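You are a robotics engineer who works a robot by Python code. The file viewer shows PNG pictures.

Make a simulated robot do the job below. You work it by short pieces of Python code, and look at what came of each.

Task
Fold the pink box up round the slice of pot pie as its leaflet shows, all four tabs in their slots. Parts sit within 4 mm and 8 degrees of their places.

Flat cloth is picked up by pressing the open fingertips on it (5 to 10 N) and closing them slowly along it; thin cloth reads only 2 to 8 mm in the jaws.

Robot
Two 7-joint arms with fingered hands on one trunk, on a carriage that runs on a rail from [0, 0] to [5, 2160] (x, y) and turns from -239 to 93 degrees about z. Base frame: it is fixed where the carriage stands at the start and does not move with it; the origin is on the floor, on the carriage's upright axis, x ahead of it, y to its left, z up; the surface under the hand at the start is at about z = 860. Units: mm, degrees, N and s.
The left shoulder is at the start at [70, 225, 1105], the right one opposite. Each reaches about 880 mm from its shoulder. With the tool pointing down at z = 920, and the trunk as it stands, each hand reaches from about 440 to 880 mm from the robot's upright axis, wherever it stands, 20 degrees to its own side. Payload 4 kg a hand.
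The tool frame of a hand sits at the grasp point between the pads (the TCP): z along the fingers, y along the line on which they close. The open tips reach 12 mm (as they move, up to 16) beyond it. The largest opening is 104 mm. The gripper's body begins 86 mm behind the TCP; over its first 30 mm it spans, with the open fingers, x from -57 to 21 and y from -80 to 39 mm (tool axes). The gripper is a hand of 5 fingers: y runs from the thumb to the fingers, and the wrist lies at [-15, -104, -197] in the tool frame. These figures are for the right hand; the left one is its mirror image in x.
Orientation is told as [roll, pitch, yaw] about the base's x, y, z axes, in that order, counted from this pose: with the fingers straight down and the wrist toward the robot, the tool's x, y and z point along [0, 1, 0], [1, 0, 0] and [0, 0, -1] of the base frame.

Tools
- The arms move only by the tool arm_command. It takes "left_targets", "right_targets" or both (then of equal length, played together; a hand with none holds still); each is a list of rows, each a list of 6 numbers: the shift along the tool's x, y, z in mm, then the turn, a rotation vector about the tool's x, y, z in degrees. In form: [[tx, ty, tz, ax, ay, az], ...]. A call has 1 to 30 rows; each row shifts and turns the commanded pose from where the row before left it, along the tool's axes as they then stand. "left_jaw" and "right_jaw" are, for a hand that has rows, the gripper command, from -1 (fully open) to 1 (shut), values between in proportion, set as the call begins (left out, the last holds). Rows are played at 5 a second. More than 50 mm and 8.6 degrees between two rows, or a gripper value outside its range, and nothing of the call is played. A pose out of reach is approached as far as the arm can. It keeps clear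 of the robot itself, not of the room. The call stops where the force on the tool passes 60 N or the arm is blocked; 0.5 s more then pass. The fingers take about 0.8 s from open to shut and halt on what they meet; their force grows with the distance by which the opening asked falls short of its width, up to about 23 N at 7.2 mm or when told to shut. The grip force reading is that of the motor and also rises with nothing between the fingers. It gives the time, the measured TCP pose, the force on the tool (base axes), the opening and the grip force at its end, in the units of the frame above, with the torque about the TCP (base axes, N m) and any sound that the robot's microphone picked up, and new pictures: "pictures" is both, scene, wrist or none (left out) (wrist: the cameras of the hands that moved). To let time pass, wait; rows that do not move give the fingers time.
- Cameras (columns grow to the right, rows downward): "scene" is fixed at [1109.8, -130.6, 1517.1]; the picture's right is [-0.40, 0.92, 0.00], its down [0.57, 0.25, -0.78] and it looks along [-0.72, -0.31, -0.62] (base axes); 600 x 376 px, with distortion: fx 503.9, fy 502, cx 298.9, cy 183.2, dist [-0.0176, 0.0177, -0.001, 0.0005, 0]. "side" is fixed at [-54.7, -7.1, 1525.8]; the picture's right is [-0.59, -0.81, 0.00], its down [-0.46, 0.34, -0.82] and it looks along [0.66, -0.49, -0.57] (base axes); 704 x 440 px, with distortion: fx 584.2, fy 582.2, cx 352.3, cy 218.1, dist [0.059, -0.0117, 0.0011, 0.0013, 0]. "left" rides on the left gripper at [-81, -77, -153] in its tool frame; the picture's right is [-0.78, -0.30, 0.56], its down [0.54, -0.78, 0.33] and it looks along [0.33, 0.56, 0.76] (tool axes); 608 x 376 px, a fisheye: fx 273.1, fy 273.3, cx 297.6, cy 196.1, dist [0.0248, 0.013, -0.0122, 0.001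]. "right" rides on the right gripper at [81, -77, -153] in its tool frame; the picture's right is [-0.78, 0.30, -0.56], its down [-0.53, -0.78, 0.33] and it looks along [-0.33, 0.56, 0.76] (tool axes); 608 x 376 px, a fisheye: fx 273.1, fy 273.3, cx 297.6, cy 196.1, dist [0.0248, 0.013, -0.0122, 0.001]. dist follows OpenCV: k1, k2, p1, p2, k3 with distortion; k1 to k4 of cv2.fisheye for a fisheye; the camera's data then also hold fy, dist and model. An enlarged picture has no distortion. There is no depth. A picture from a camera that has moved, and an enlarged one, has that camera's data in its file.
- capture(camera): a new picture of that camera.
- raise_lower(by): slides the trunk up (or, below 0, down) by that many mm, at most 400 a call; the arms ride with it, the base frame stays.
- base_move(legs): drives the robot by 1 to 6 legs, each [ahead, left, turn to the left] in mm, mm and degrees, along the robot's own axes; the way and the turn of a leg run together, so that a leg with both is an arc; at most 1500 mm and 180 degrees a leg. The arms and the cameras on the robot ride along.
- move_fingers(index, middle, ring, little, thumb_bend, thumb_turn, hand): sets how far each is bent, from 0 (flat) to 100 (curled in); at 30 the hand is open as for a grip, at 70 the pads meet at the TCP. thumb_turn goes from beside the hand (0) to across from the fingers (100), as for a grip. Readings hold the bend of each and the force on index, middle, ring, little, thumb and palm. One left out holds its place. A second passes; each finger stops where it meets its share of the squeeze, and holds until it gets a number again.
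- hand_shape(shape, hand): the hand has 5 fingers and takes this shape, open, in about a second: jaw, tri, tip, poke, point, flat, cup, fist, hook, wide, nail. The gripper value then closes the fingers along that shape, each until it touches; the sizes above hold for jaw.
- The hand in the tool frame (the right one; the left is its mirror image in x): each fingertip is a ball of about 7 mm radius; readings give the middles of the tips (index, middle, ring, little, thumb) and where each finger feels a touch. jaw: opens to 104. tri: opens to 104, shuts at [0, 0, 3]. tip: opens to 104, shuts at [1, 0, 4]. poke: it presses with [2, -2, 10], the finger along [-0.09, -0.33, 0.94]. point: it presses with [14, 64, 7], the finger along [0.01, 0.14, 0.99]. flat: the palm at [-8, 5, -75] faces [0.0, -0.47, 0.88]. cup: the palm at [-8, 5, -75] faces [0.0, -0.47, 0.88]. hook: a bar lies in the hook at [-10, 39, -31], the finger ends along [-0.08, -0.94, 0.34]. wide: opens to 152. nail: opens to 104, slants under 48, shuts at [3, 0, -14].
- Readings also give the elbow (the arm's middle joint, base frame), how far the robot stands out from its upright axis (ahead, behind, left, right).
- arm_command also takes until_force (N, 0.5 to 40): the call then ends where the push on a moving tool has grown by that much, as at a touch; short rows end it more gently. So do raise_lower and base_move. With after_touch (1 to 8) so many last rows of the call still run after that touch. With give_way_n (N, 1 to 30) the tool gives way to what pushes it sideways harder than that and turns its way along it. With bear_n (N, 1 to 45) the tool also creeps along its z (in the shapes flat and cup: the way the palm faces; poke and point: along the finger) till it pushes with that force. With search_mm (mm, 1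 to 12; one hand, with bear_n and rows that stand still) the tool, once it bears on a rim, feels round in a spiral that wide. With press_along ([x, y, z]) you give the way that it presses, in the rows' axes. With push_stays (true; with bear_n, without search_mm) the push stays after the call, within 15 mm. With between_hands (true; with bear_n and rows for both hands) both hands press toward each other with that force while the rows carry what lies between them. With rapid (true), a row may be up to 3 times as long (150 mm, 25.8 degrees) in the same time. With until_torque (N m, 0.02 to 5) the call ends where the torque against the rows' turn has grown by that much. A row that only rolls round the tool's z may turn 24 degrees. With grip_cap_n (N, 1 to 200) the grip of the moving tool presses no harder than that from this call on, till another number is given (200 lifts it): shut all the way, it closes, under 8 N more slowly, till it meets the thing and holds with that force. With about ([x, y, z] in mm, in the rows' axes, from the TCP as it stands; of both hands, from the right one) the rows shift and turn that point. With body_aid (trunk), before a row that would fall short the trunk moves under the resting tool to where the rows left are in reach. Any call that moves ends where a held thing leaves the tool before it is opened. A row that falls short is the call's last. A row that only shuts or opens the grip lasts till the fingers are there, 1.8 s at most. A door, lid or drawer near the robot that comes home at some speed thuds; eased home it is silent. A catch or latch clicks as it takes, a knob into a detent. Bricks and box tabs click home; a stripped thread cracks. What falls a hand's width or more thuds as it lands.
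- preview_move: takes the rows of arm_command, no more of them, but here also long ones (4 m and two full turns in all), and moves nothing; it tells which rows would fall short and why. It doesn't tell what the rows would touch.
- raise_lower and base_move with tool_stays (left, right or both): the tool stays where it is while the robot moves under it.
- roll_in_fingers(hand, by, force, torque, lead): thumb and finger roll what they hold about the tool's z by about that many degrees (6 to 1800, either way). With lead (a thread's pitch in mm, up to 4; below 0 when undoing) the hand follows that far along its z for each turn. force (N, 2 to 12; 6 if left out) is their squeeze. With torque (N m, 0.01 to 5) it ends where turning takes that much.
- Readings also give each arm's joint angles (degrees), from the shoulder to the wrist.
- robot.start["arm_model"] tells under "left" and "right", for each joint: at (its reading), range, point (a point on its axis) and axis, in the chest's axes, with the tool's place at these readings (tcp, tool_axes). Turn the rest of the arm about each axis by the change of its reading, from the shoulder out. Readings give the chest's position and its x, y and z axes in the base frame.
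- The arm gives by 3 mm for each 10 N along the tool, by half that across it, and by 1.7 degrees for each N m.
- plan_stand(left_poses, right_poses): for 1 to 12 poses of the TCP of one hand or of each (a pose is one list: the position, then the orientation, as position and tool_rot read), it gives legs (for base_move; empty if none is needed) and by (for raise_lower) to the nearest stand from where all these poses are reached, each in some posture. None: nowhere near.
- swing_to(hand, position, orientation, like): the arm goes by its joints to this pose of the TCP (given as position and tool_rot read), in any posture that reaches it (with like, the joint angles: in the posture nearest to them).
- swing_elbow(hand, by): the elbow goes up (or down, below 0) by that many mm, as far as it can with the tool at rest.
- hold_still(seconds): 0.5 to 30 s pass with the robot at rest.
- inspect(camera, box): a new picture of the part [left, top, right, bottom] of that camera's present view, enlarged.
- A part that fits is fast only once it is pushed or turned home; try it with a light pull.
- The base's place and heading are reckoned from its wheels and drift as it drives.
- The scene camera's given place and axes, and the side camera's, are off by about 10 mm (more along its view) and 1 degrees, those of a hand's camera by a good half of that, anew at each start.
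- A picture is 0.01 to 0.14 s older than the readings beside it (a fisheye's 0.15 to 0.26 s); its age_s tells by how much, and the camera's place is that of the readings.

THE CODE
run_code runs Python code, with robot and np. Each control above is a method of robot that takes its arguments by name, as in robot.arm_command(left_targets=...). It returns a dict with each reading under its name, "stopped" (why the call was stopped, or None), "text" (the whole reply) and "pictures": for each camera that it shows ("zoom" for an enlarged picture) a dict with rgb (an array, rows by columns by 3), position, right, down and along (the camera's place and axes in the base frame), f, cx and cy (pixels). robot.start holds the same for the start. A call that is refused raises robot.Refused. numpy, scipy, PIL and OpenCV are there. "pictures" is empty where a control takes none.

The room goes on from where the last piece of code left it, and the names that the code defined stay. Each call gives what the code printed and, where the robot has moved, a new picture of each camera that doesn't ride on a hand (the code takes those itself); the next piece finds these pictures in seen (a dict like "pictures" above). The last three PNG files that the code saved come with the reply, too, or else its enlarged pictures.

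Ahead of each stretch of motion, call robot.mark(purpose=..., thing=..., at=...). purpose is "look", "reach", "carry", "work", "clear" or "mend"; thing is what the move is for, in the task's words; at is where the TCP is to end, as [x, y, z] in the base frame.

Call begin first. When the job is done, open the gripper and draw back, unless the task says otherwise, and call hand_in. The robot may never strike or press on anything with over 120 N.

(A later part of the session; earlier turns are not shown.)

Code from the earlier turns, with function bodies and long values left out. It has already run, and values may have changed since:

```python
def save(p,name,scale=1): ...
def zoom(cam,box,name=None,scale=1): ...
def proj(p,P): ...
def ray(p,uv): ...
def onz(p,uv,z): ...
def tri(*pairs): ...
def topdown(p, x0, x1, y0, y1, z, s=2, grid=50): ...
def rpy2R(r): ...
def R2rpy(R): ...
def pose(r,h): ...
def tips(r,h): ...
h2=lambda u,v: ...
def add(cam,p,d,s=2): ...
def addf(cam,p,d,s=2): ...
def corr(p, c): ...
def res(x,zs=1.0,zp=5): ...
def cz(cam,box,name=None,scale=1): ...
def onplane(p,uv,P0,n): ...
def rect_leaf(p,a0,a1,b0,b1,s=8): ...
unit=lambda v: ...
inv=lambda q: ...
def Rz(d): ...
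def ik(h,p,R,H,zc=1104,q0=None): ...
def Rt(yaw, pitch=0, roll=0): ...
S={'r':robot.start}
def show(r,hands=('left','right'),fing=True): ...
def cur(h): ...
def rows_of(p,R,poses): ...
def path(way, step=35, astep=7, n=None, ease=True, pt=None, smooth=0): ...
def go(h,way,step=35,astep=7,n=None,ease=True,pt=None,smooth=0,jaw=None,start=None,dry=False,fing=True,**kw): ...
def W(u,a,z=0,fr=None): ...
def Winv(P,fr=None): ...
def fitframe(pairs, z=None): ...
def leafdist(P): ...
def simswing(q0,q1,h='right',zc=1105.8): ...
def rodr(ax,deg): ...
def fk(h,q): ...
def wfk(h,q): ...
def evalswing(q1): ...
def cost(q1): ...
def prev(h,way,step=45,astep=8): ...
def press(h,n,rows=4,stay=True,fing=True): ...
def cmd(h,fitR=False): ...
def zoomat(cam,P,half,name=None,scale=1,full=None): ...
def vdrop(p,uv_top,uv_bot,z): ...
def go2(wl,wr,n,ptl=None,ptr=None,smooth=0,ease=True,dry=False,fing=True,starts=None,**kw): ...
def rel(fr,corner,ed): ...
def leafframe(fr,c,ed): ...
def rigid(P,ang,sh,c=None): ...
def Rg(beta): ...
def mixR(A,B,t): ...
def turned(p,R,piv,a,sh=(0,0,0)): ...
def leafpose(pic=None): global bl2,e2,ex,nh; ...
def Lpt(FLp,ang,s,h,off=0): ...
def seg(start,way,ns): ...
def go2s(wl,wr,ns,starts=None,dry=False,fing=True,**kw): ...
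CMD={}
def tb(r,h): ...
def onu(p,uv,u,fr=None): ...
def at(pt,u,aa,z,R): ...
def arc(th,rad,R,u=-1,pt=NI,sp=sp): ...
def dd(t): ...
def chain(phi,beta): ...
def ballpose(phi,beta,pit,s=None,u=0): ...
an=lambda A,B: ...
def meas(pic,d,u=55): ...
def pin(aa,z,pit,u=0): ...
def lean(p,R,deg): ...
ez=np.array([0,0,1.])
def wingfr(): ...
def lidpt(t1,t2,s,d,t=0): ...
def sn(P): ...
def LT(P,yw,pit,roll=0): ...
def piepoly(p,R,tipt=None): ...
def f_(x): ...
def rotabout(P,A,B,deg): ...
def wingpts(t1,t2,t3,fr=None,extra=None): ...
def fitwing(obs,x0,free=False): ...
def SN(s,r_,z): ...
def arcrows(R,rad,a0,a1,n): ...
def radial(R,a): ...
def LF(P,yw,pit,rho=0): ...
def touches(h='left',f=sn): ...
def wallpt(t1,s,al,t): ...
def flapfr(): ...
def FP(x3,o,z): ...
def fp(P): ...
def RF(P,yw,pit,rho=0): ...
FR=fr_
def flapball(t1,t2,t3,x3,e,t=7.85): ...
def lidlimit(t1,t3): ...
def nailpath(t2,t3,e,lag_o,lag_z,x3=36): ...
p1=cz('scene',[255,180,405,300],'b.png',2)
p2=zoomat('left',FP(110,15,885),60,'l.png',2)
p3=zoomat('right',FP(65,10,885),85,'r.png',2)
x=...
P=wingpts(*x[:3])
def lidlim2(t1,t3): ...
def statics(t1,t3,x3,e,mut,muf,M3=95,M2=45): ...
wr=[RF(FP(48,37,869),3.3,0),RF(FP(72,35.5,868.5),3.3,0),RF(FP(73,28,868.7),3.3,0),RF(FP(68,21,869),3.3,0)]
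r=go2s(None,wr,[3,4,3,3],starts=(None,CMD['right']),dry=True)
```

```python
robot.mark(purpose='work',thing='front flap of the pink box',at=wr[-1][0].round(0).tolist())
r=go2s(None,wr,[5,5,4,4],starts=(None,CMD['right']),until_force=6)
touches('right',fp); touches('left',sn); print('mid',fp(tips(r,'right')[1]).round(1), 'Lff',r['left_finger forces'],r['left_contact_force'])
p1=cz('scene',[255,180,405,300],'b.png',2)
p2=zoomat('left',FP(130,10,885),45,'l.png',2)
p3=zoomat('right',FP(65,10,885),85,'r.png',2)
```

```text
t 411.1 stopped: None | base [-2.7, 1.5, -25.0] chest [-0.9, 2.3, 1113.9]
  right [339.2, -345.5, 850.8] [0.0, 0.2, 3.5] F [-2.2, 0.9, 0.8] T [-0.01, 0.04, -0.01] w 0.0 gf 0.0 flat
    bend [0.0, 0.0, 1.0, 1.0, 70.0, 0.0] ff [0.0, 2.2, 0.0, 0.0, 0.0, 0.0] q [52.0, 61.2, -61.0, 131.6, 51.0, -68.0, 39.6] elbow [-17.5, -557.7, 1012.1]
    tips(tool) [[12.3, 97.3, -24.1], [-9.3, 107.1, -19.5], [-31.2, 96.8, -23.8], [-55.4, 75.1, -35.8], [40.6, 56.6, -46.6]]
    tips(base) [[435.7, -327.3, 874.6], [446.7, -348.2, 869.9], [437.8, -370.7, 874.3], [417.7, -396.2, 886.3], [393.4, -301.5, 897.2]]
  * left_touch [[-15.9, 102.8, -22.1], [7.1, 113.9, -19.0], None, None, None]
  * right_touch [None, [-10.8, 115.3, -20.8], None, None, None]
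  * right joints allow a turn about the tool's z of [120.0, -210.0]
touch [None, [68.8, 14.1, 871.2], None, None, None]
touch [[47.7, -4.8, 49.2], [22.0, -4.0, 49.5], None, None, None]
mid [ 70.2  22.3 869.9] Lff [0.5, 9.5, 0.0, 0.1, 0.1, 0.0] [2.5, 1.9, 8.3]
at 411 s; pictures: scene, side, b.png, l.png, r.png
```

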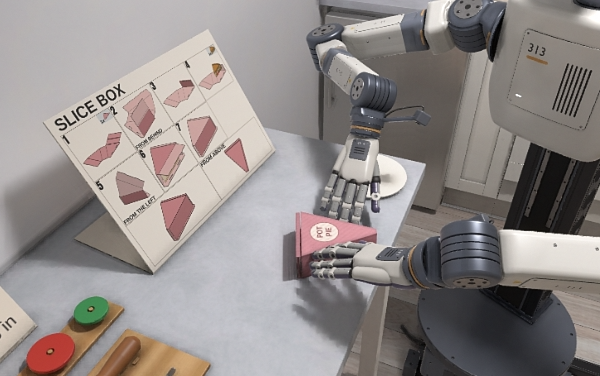

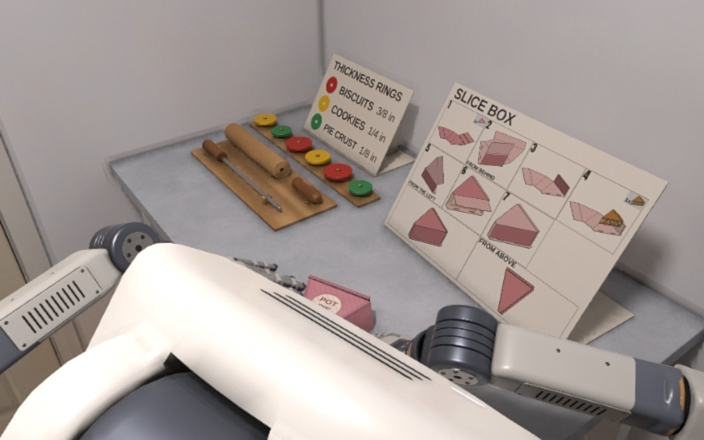

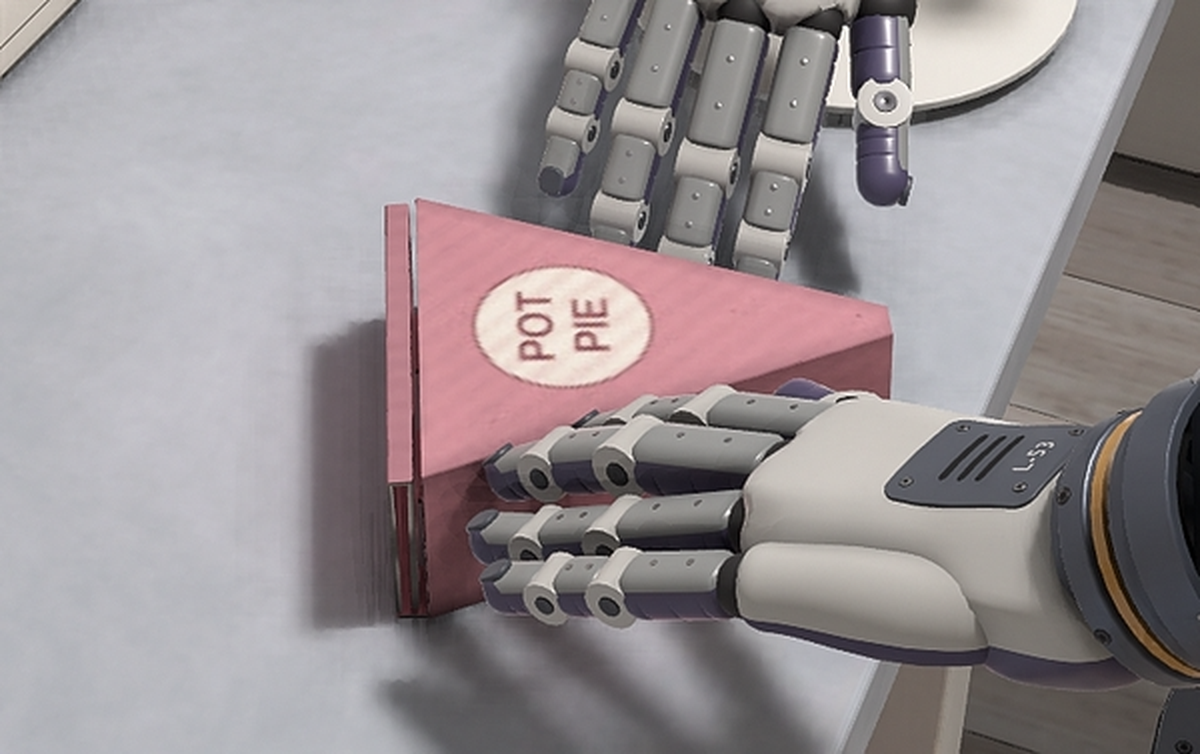

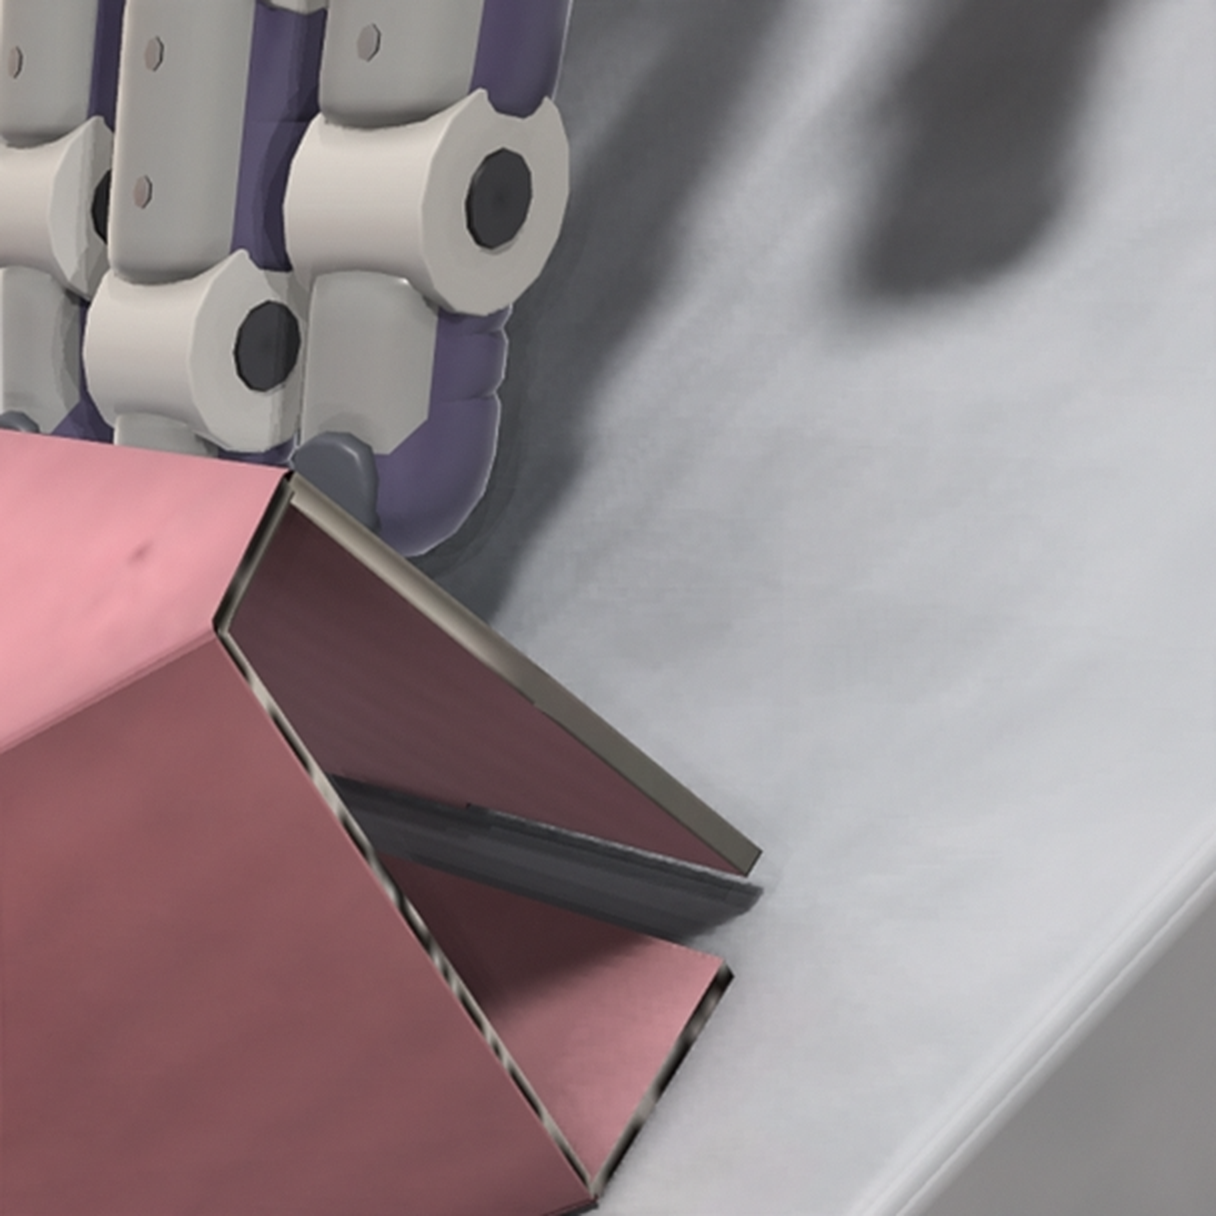

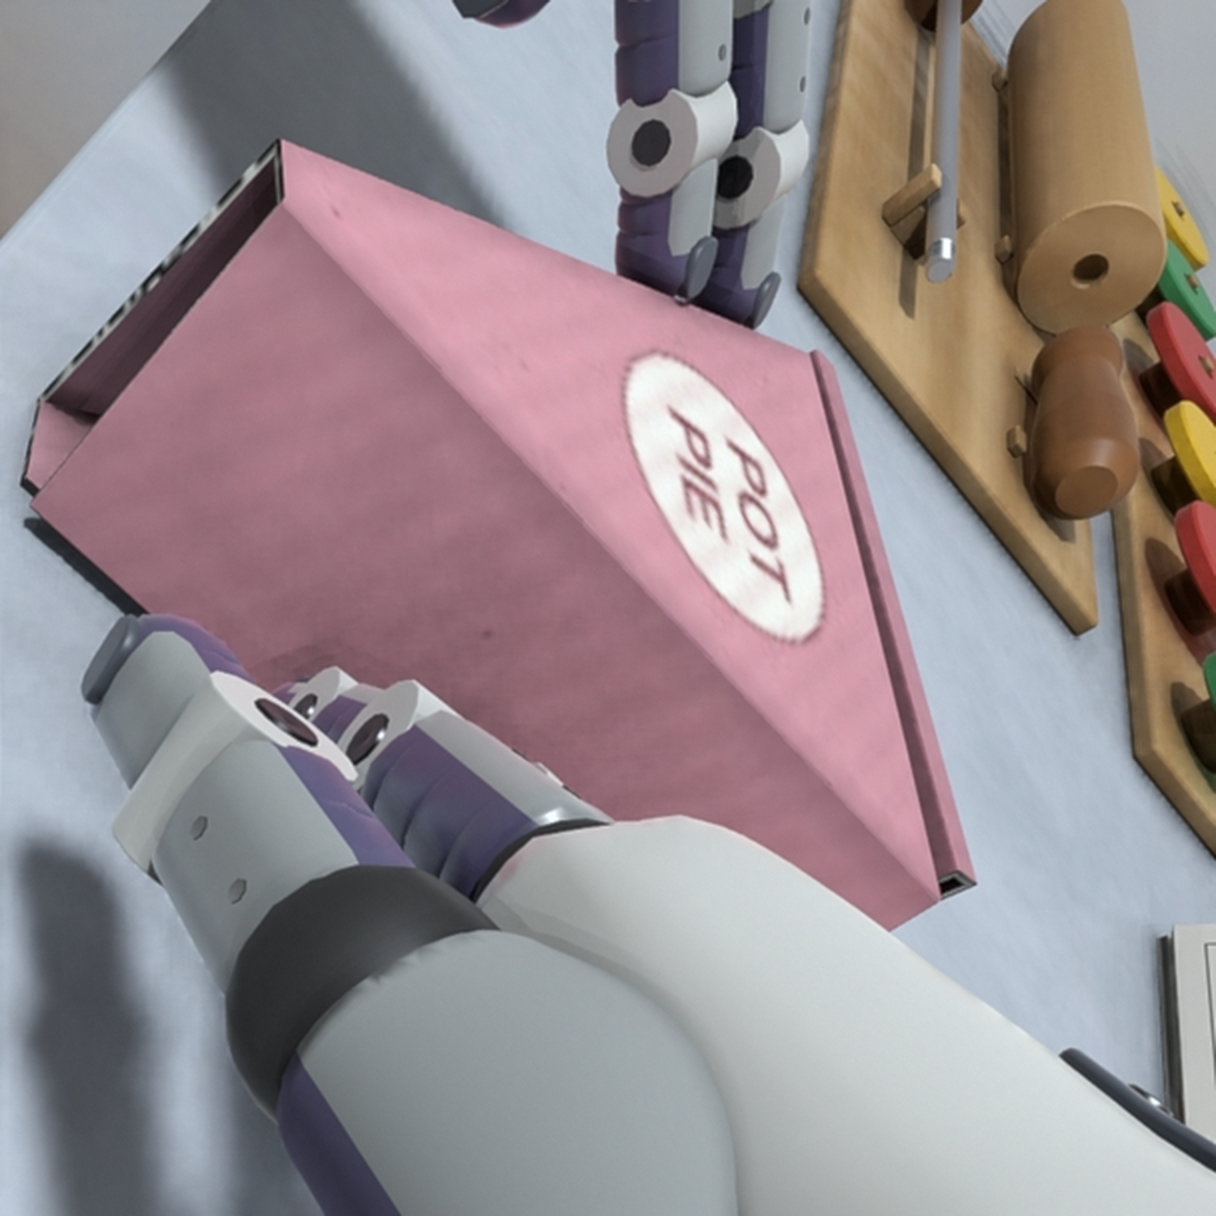

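```python
x=fitwing([(p2,2,{'L2':(290,485),'F2':(754,864),'W2':(222,630),'B6':(596,1195),'B5':(728,970)})],[95,86,75],free=True)
P=wingpts(*x[:3]); print({k:fp(P[k]).round(1).tolist() for k in ('L1','L2','F1','F2','T3','T4')})
x=fitwing([(p1,2,{'W1':(423,477),'L1':(417,200),'L2':(888,306),'W2':(892,334),'B1':(401,617)})],[95,86,75],free=True)
for t3 in (78,80,82,84,86):
    t2=lidlim2(94.3,t3); P=wingpts(94.3,t2,t3); print(t3,round(t2,1),fp(P['T3']).round(1),fp(P['T4']).round(1),[ (e,fp(flapball(94.3,t2,t3,40,e,0.85)).round(1).tolist()) for e in (40,30,20)])
```

```text
angles [95.2 86.1 75.5  2.  -2.2  0.4] res [0.2 0.  0.1 0.1 0.1]
{'L1': [-3.0, 3.3, 909.5], 'L2': [136.5, 3.3, 911.5], 'F1': [-1.6, 14.7, 862.3], 'F2': [136.8, 14.6, 864.2], 'T3': [32.4, 15.2, 860.4], 'T4': [97.3, 15.2, 861.3]}
angles [95.5 85.6 75.  -0.2 -0.1 -0. ] res [0.2 0.2 0.6 0.5 0.1]
78 86.8 [ 32.8  12.6 860.3] [ 97.7  12.6 861.1] [(40, [38.0, 11.3, 871.3]), (30, [37.9, 9.4, 881.1]), (20, [37.7, 7.5, 890.9])]
80 86.6 [ 32.7  11.  860.3] [ 97.6  11.  860.9] [(40, [37.9, 10.1, 871.3]), (30, [37.8, 8.5, 881.2]), (20, [37.7, 6.8, 891.1])]
82 86.4 [ 32.6   9.4 860.3] [ 97.5   9.3 860.8] [(40, [37.8, 8.8, 871.4]), (30, [37.7, 7.5, 881.3]), (20, [37.7, 6.2, 891.2])]
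84 86.3 [ 32.5   7.7 860.3] [ 97.4   7.7 860.7] [(40, [37.7, 7.5, 871.4]), (30, [37.7, 6.5, 881.3]), (20, [37.6, 5.5, 891.3])]
86 86.2 [ 32.4   6.  860.3] [ 97.3   5.9 860.6] [(40, [37.7, 6.1, 871.4]), (30, [37.6, 5.5, 881.3]), (20, [37.6, 4.9, 891.3])]
at 411 s; pictures: none, as the robot has not moved
```

```python
wr=[RF(FP(57,18,869.3),3.3,0),RF(FP(36,17.0,870),3.3,0),RF(FP(30,16.2,874),3.3,0),RF(FP(28,15.0,881),3.3,0)]
robot.mark(purpose='work',thing='front flap of the pink box',at=wr[-1][0].round(0).tolist())
r=go2s(None,wr,[3,4,2,3],starts=(None,CMD['right']),until_force=6)
touches('right',fp); touches('left',sn); print('mid',fp(tips(r,'right')[1]).round(1), 'Lff',r['left_finger forces'],r['left_contact_force'])
p1=cz('scene',[255,180,405,300],'b.png',2)
p2=zoomat('left',FP(130,10,885),45,'l.png',2)
p3=zoomat('right',FP(65,10,885),85,'r.png',2)
```

```text
t 414.1 stopped: None | base [-2.7, 1.5, -25.0] chest [-1.0, 2.1, 1113.9]
  right [347.9, -386.3, 861.9] [0.0, 0.2, 3.5] F [-2.4, -0.4, -1.2] T [-0.02, 0.02, 0.01] w 0.0 gf 0.1 flat
    bend [0.0, 0.0, 1.0, 1.0, 70.0, 0.0] ff [0.0, 1.7, 0.1, 0.1, 0.0, 0.0] q [53.5, 64.6, -58.9, 126.8, 57.9, -64.8, 32.3] elbow [-33.0, -562.4, 1025.5]
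    tips(tool) [[12.3, 97.3, -24.1], [-11.0, 103.9, -15.9], [-31.2, 96.8, -23.8], [-55.4, 75.1, -35.8], [40.6, 56.6, -46.6]]
    tips(base) [[444.4, -368.1, 885.7], [452.3, -390.9, 877.4], [446.5, -411.5, 885.4], [426.4, -437.0, 897.4], [402.1, -342.3, 908.3]]
  * left_touch [[-15.9, 103.3, -22.8], [7.5, 114.2, -19.3], None, None, None]
  * right_touch [None, [-8.5, 111.8, -16.6], None, None, None]
  * right joints allow a turn about the tool's z of [130.0, -210.0]
touch [None, [29.8, 11.2, 878.1], None, None, None]
touch [[48.0, -7.6, 48.8], [21.9, -6.6, 48.7], None, None, None]
mid [ 27.3  19.1 877.4] Lff [0.5, 9.5, 0.1, 0.1, 0.0, 0.0] [1.1, 1.2, 8.3]
at 414 s; pictures: scene, side, b.png, l.png, r.png
```

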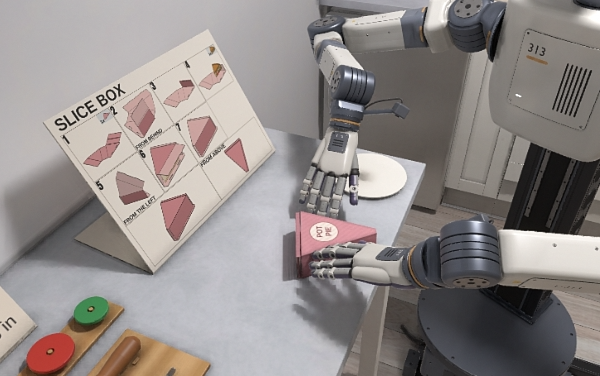

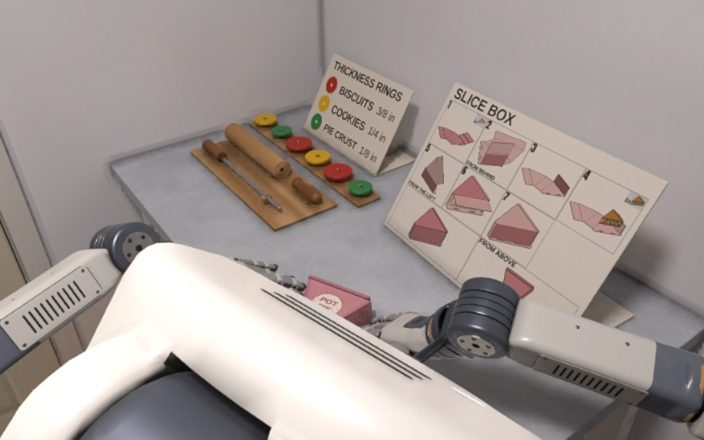

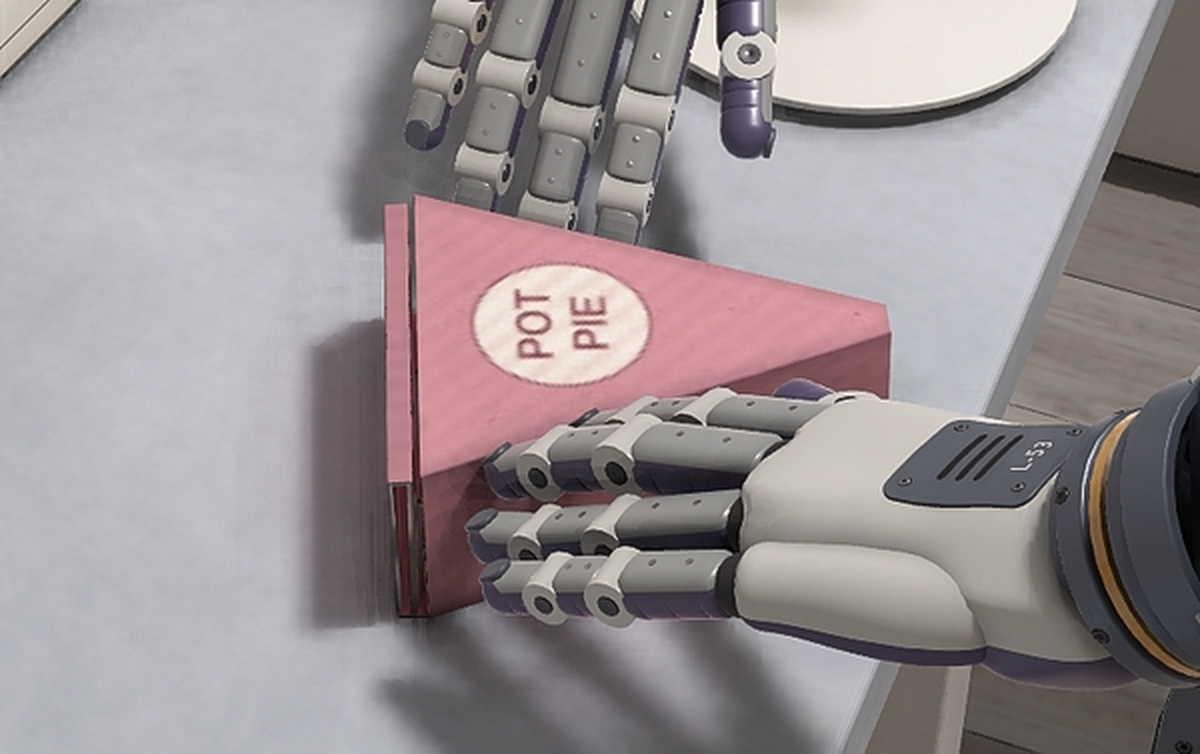

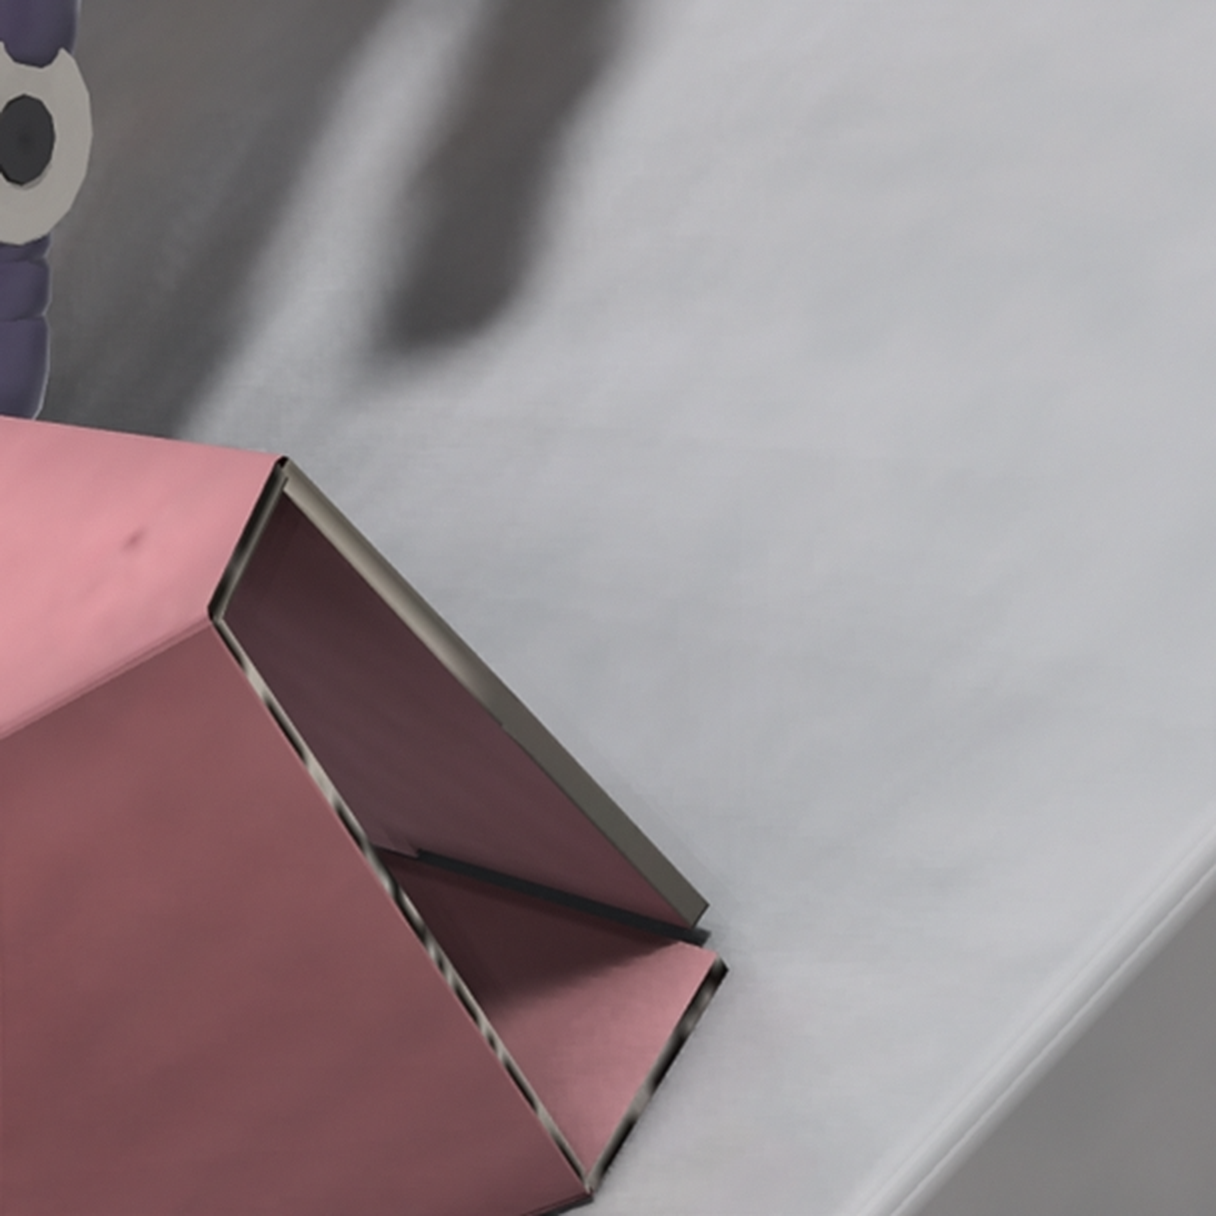

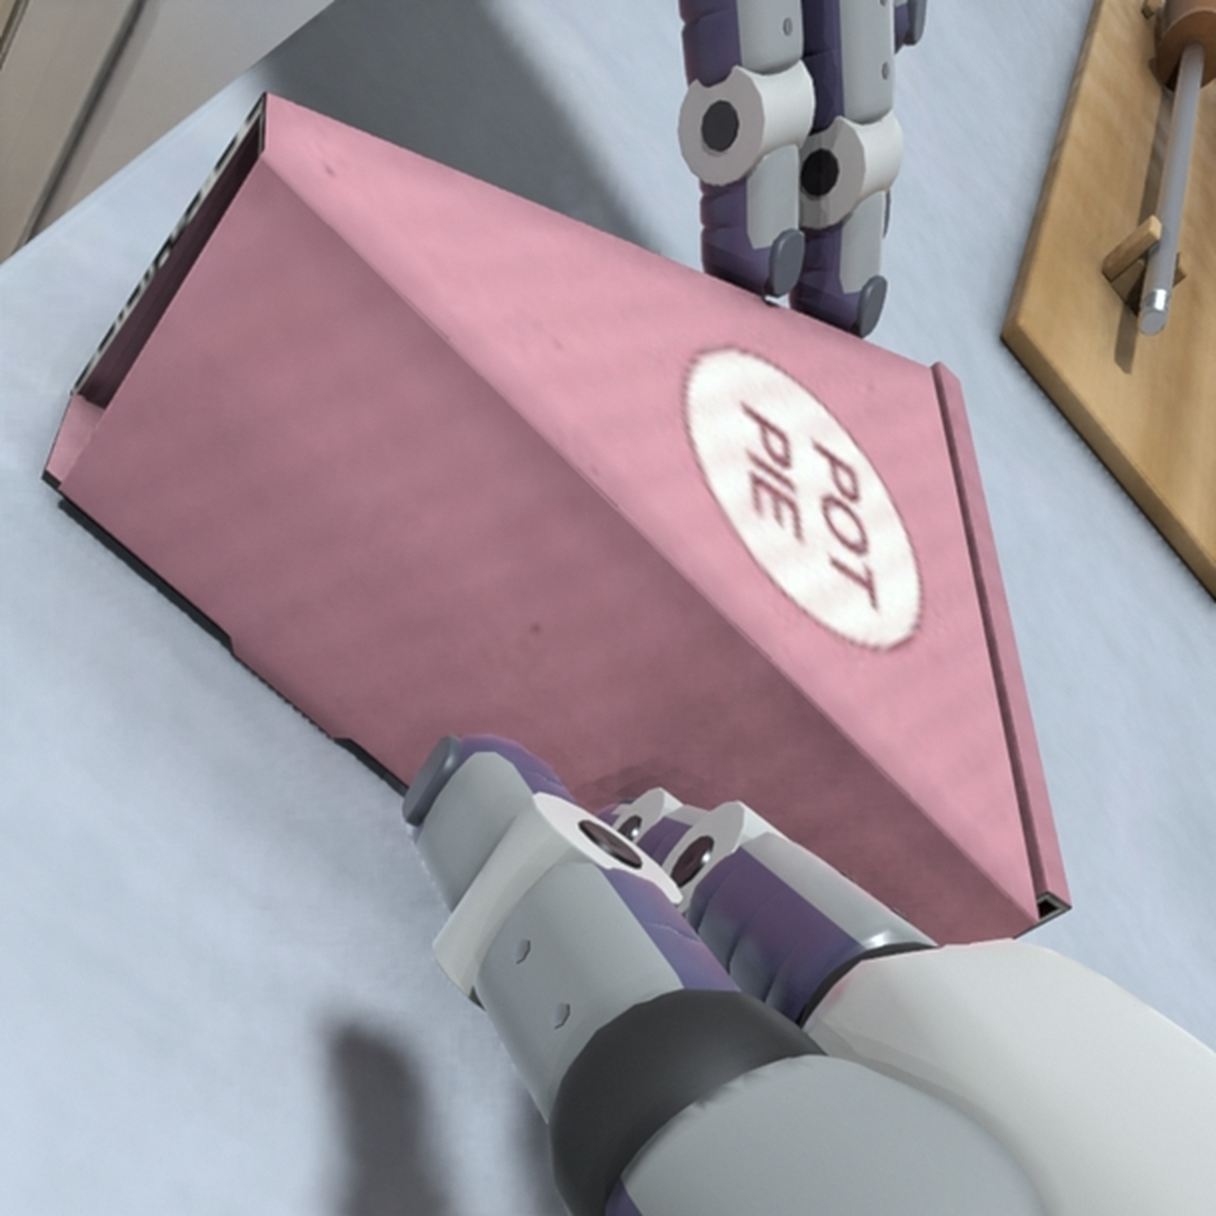

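```python
x=fitwing([(p2,2,{'L2':(285,472),'F2':(701,915),'W2':(216,617),'B6':(591,1190),'B5':(722,965)})],[95,86,75],free=True)
P=wingpts(*x[:3]); print({k:fp(P[k]).round(1).tolist() for k in ('L1','L2','F1','F2','T3','T4')})
x=fitwing([(p1,2,{'W1':(421,475),'L1':(414,196),'L2':(886,305),'W2':(890,333),'B1':(401,617)})],[95,86,75],free=True)
print(r['left_position'],r['left_tool_rot'],r['left_fingertips'],CMD['left'][0].round(1))
p4=zoomat('left',FP(115,8,864),18,'l2.png',2)
p5=zoomat('right',FP(105,8,864),30,'r2.png',2)
```

```text
angles [96.1 84.4 81.7  1.4 -3.4  0.4] res [0.1 0.  0.1 0.1 0.1]
{'L1': [-3.6, 4.0, 910.7], 'L2': [135.9, 3.9, 911.5], 'F1': [-2.6, 10.6, 862.6], 'F2': [135.9, 10.5, 863.4], 'T3': [31.4, 10.9, 860.4], 'T4': [96.3, 10.9, 860.8]}
angles [96.5 84.  75.   0.  -0.2  0. ] res [0.1 0.1 0.4 0.6 0.3]
[580.2, -252.6, 875.8] [4.7, -7.7, -106.7] [[-12.2, 96.6, -25.2], [10.9, 106.6, -19.8], [32.4, 94.5, -20.1], [54.9, 76.7, -36.6], [-41.5, 57.0, -47.1]] [ 580.7 -252.   869.3]
at 414 s; pictures: l2.png, r2.png
```

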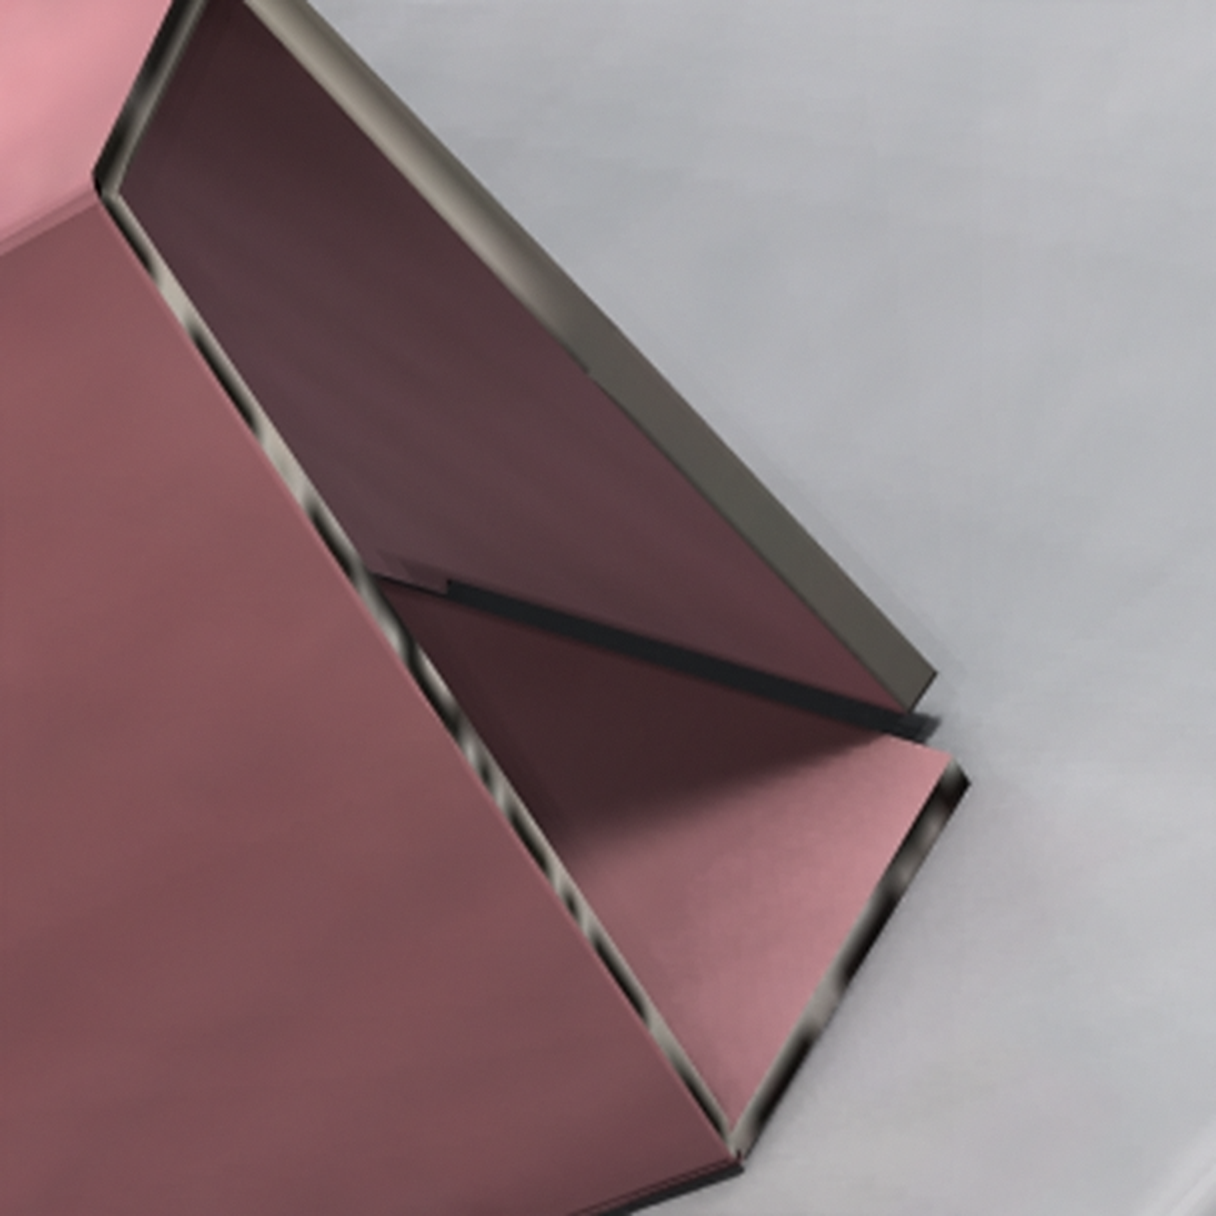

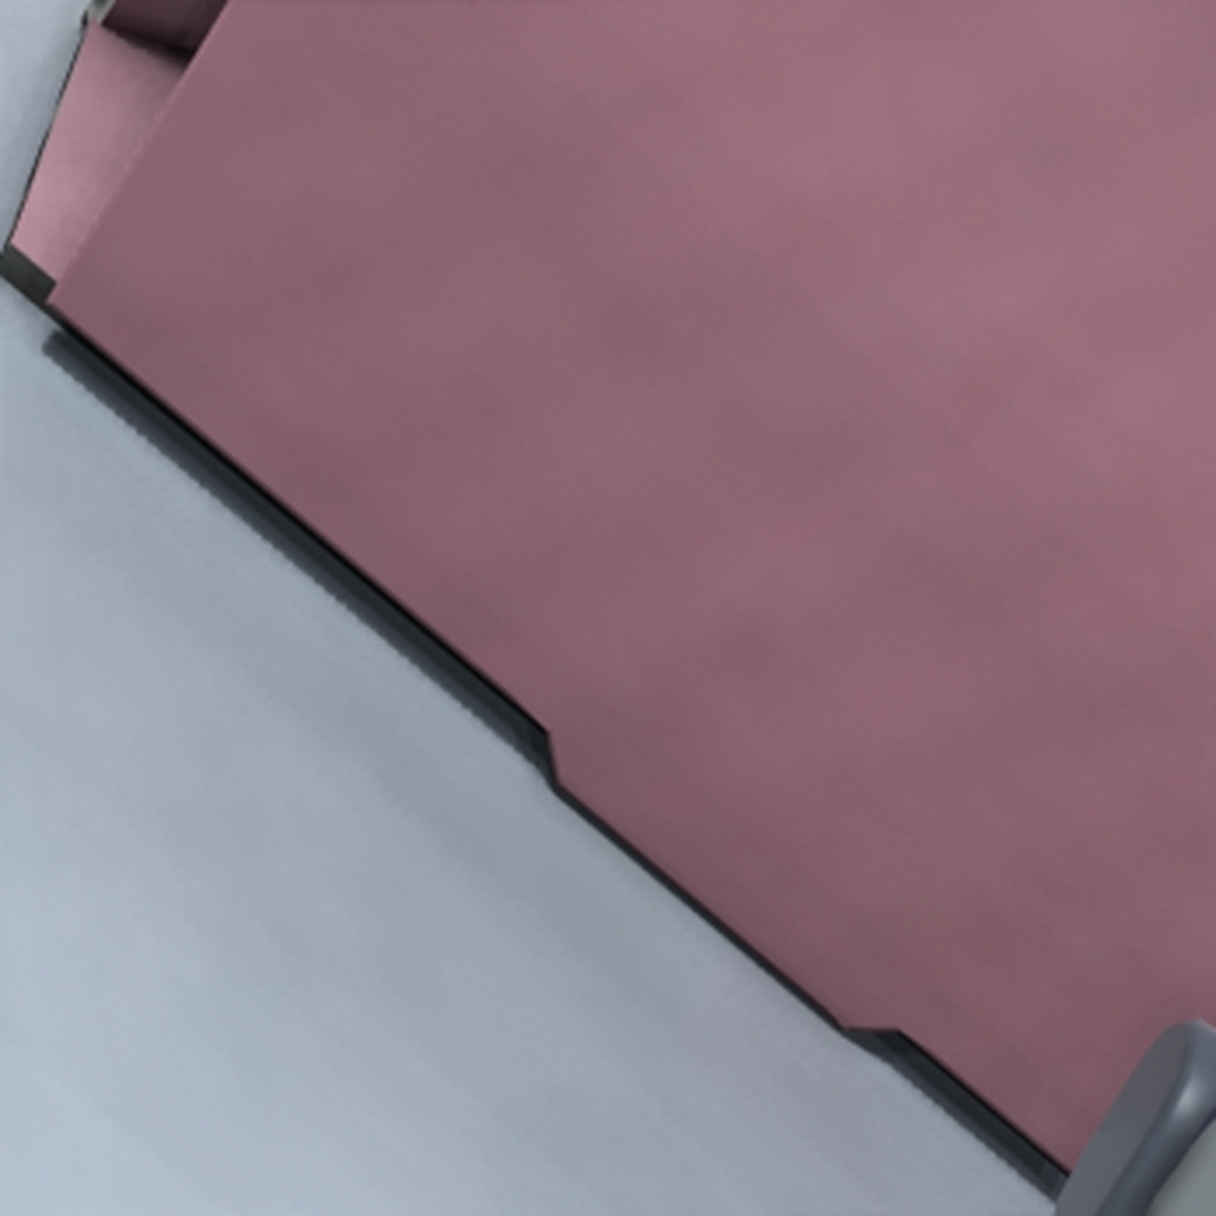

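```python
wr=[RF(FP(27,13.4,888),3.3,0)]
robot.mark(purpose='work',thing='front flap of the pink box',at=wr[-1][0].round(0).tolist())
r=go2s(None,wr,[4],starts=(None,CMD['right']),until_force=6)
touches('right',fp); touches('left',sn); print('mid',fp(tips(r,'right')[1]).round(1), 'Lff',r['left_finger forces'],r['left_contact_force'],r['left_position'])
p1=cz('scene',[255,180,405,300],'b.png',2)
p2=zoomat('left',FP(130,10,885),45,'l.png',2)
p3=zoomat('right',FP(65,10,885),85,'r.png',2)
```

```text
t 415.4 stopped: None | base [-2.7, 1.5, -25.0] chest [-1.0, 1.1, 1113.8]
  right [350.2, -387.7, 869.5] [0.1, 0.2, 3.2] F [-2.3, -0.8, -1.4] T [0.03, 0.03, -0.12] w 0.0 gf 0.1 flat
    bend [0.0, 0.0, 1.0, 1.0, 70.0, 0.0] ff [0.1, 3.4, 0.1, 0.1, 0.0, 0.0] q [54.4, 64.4, -58.4, 126.7, 58.8, -65.6, 32.2] elbow [-29.9, -563.8, 1028.1]
    tips(tool) [[12.3, 97.3, -24.1], [-11.2, 110.5, -26.7], [-31.2, 96.8, -23.8], [-55.4, 75.1, -35.8], [40.6, 56.6, -46.6]]
    tips(base) [[446.7, -370.0, 893.3], [461.2, -392.8, 895.8], [448.7, -413.5, 892.9], [428.4, -438.9, 904.9], [404.6, -344.1, 916.0]]
  * left_touch [[-16.1, 102.7, -22.8], [6.1, 113.7, -19.1], None, None, None]
  * right_touch [None, [-7.5, 118.4, -25.6], None, None, None]
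  * right joints allow a turn about the tool's z of [130.0, -200.0]
touch [None, [28.7, 2.4, 894.7], None, None, None]
touch [[48.3, -7.1, 48.9], [23.3, -6.8, 48.6], None, None, None]
mid [ 25.   10.3 895.8] Lff [0.8, 9.4, 0.1, 0.0, 0.1, 0.0] [2.5, 1.3, 8.6] [580.3, -252.7, 875.9]
at 416 s; pictures: scene, side, b.png, l.png, r.png
```

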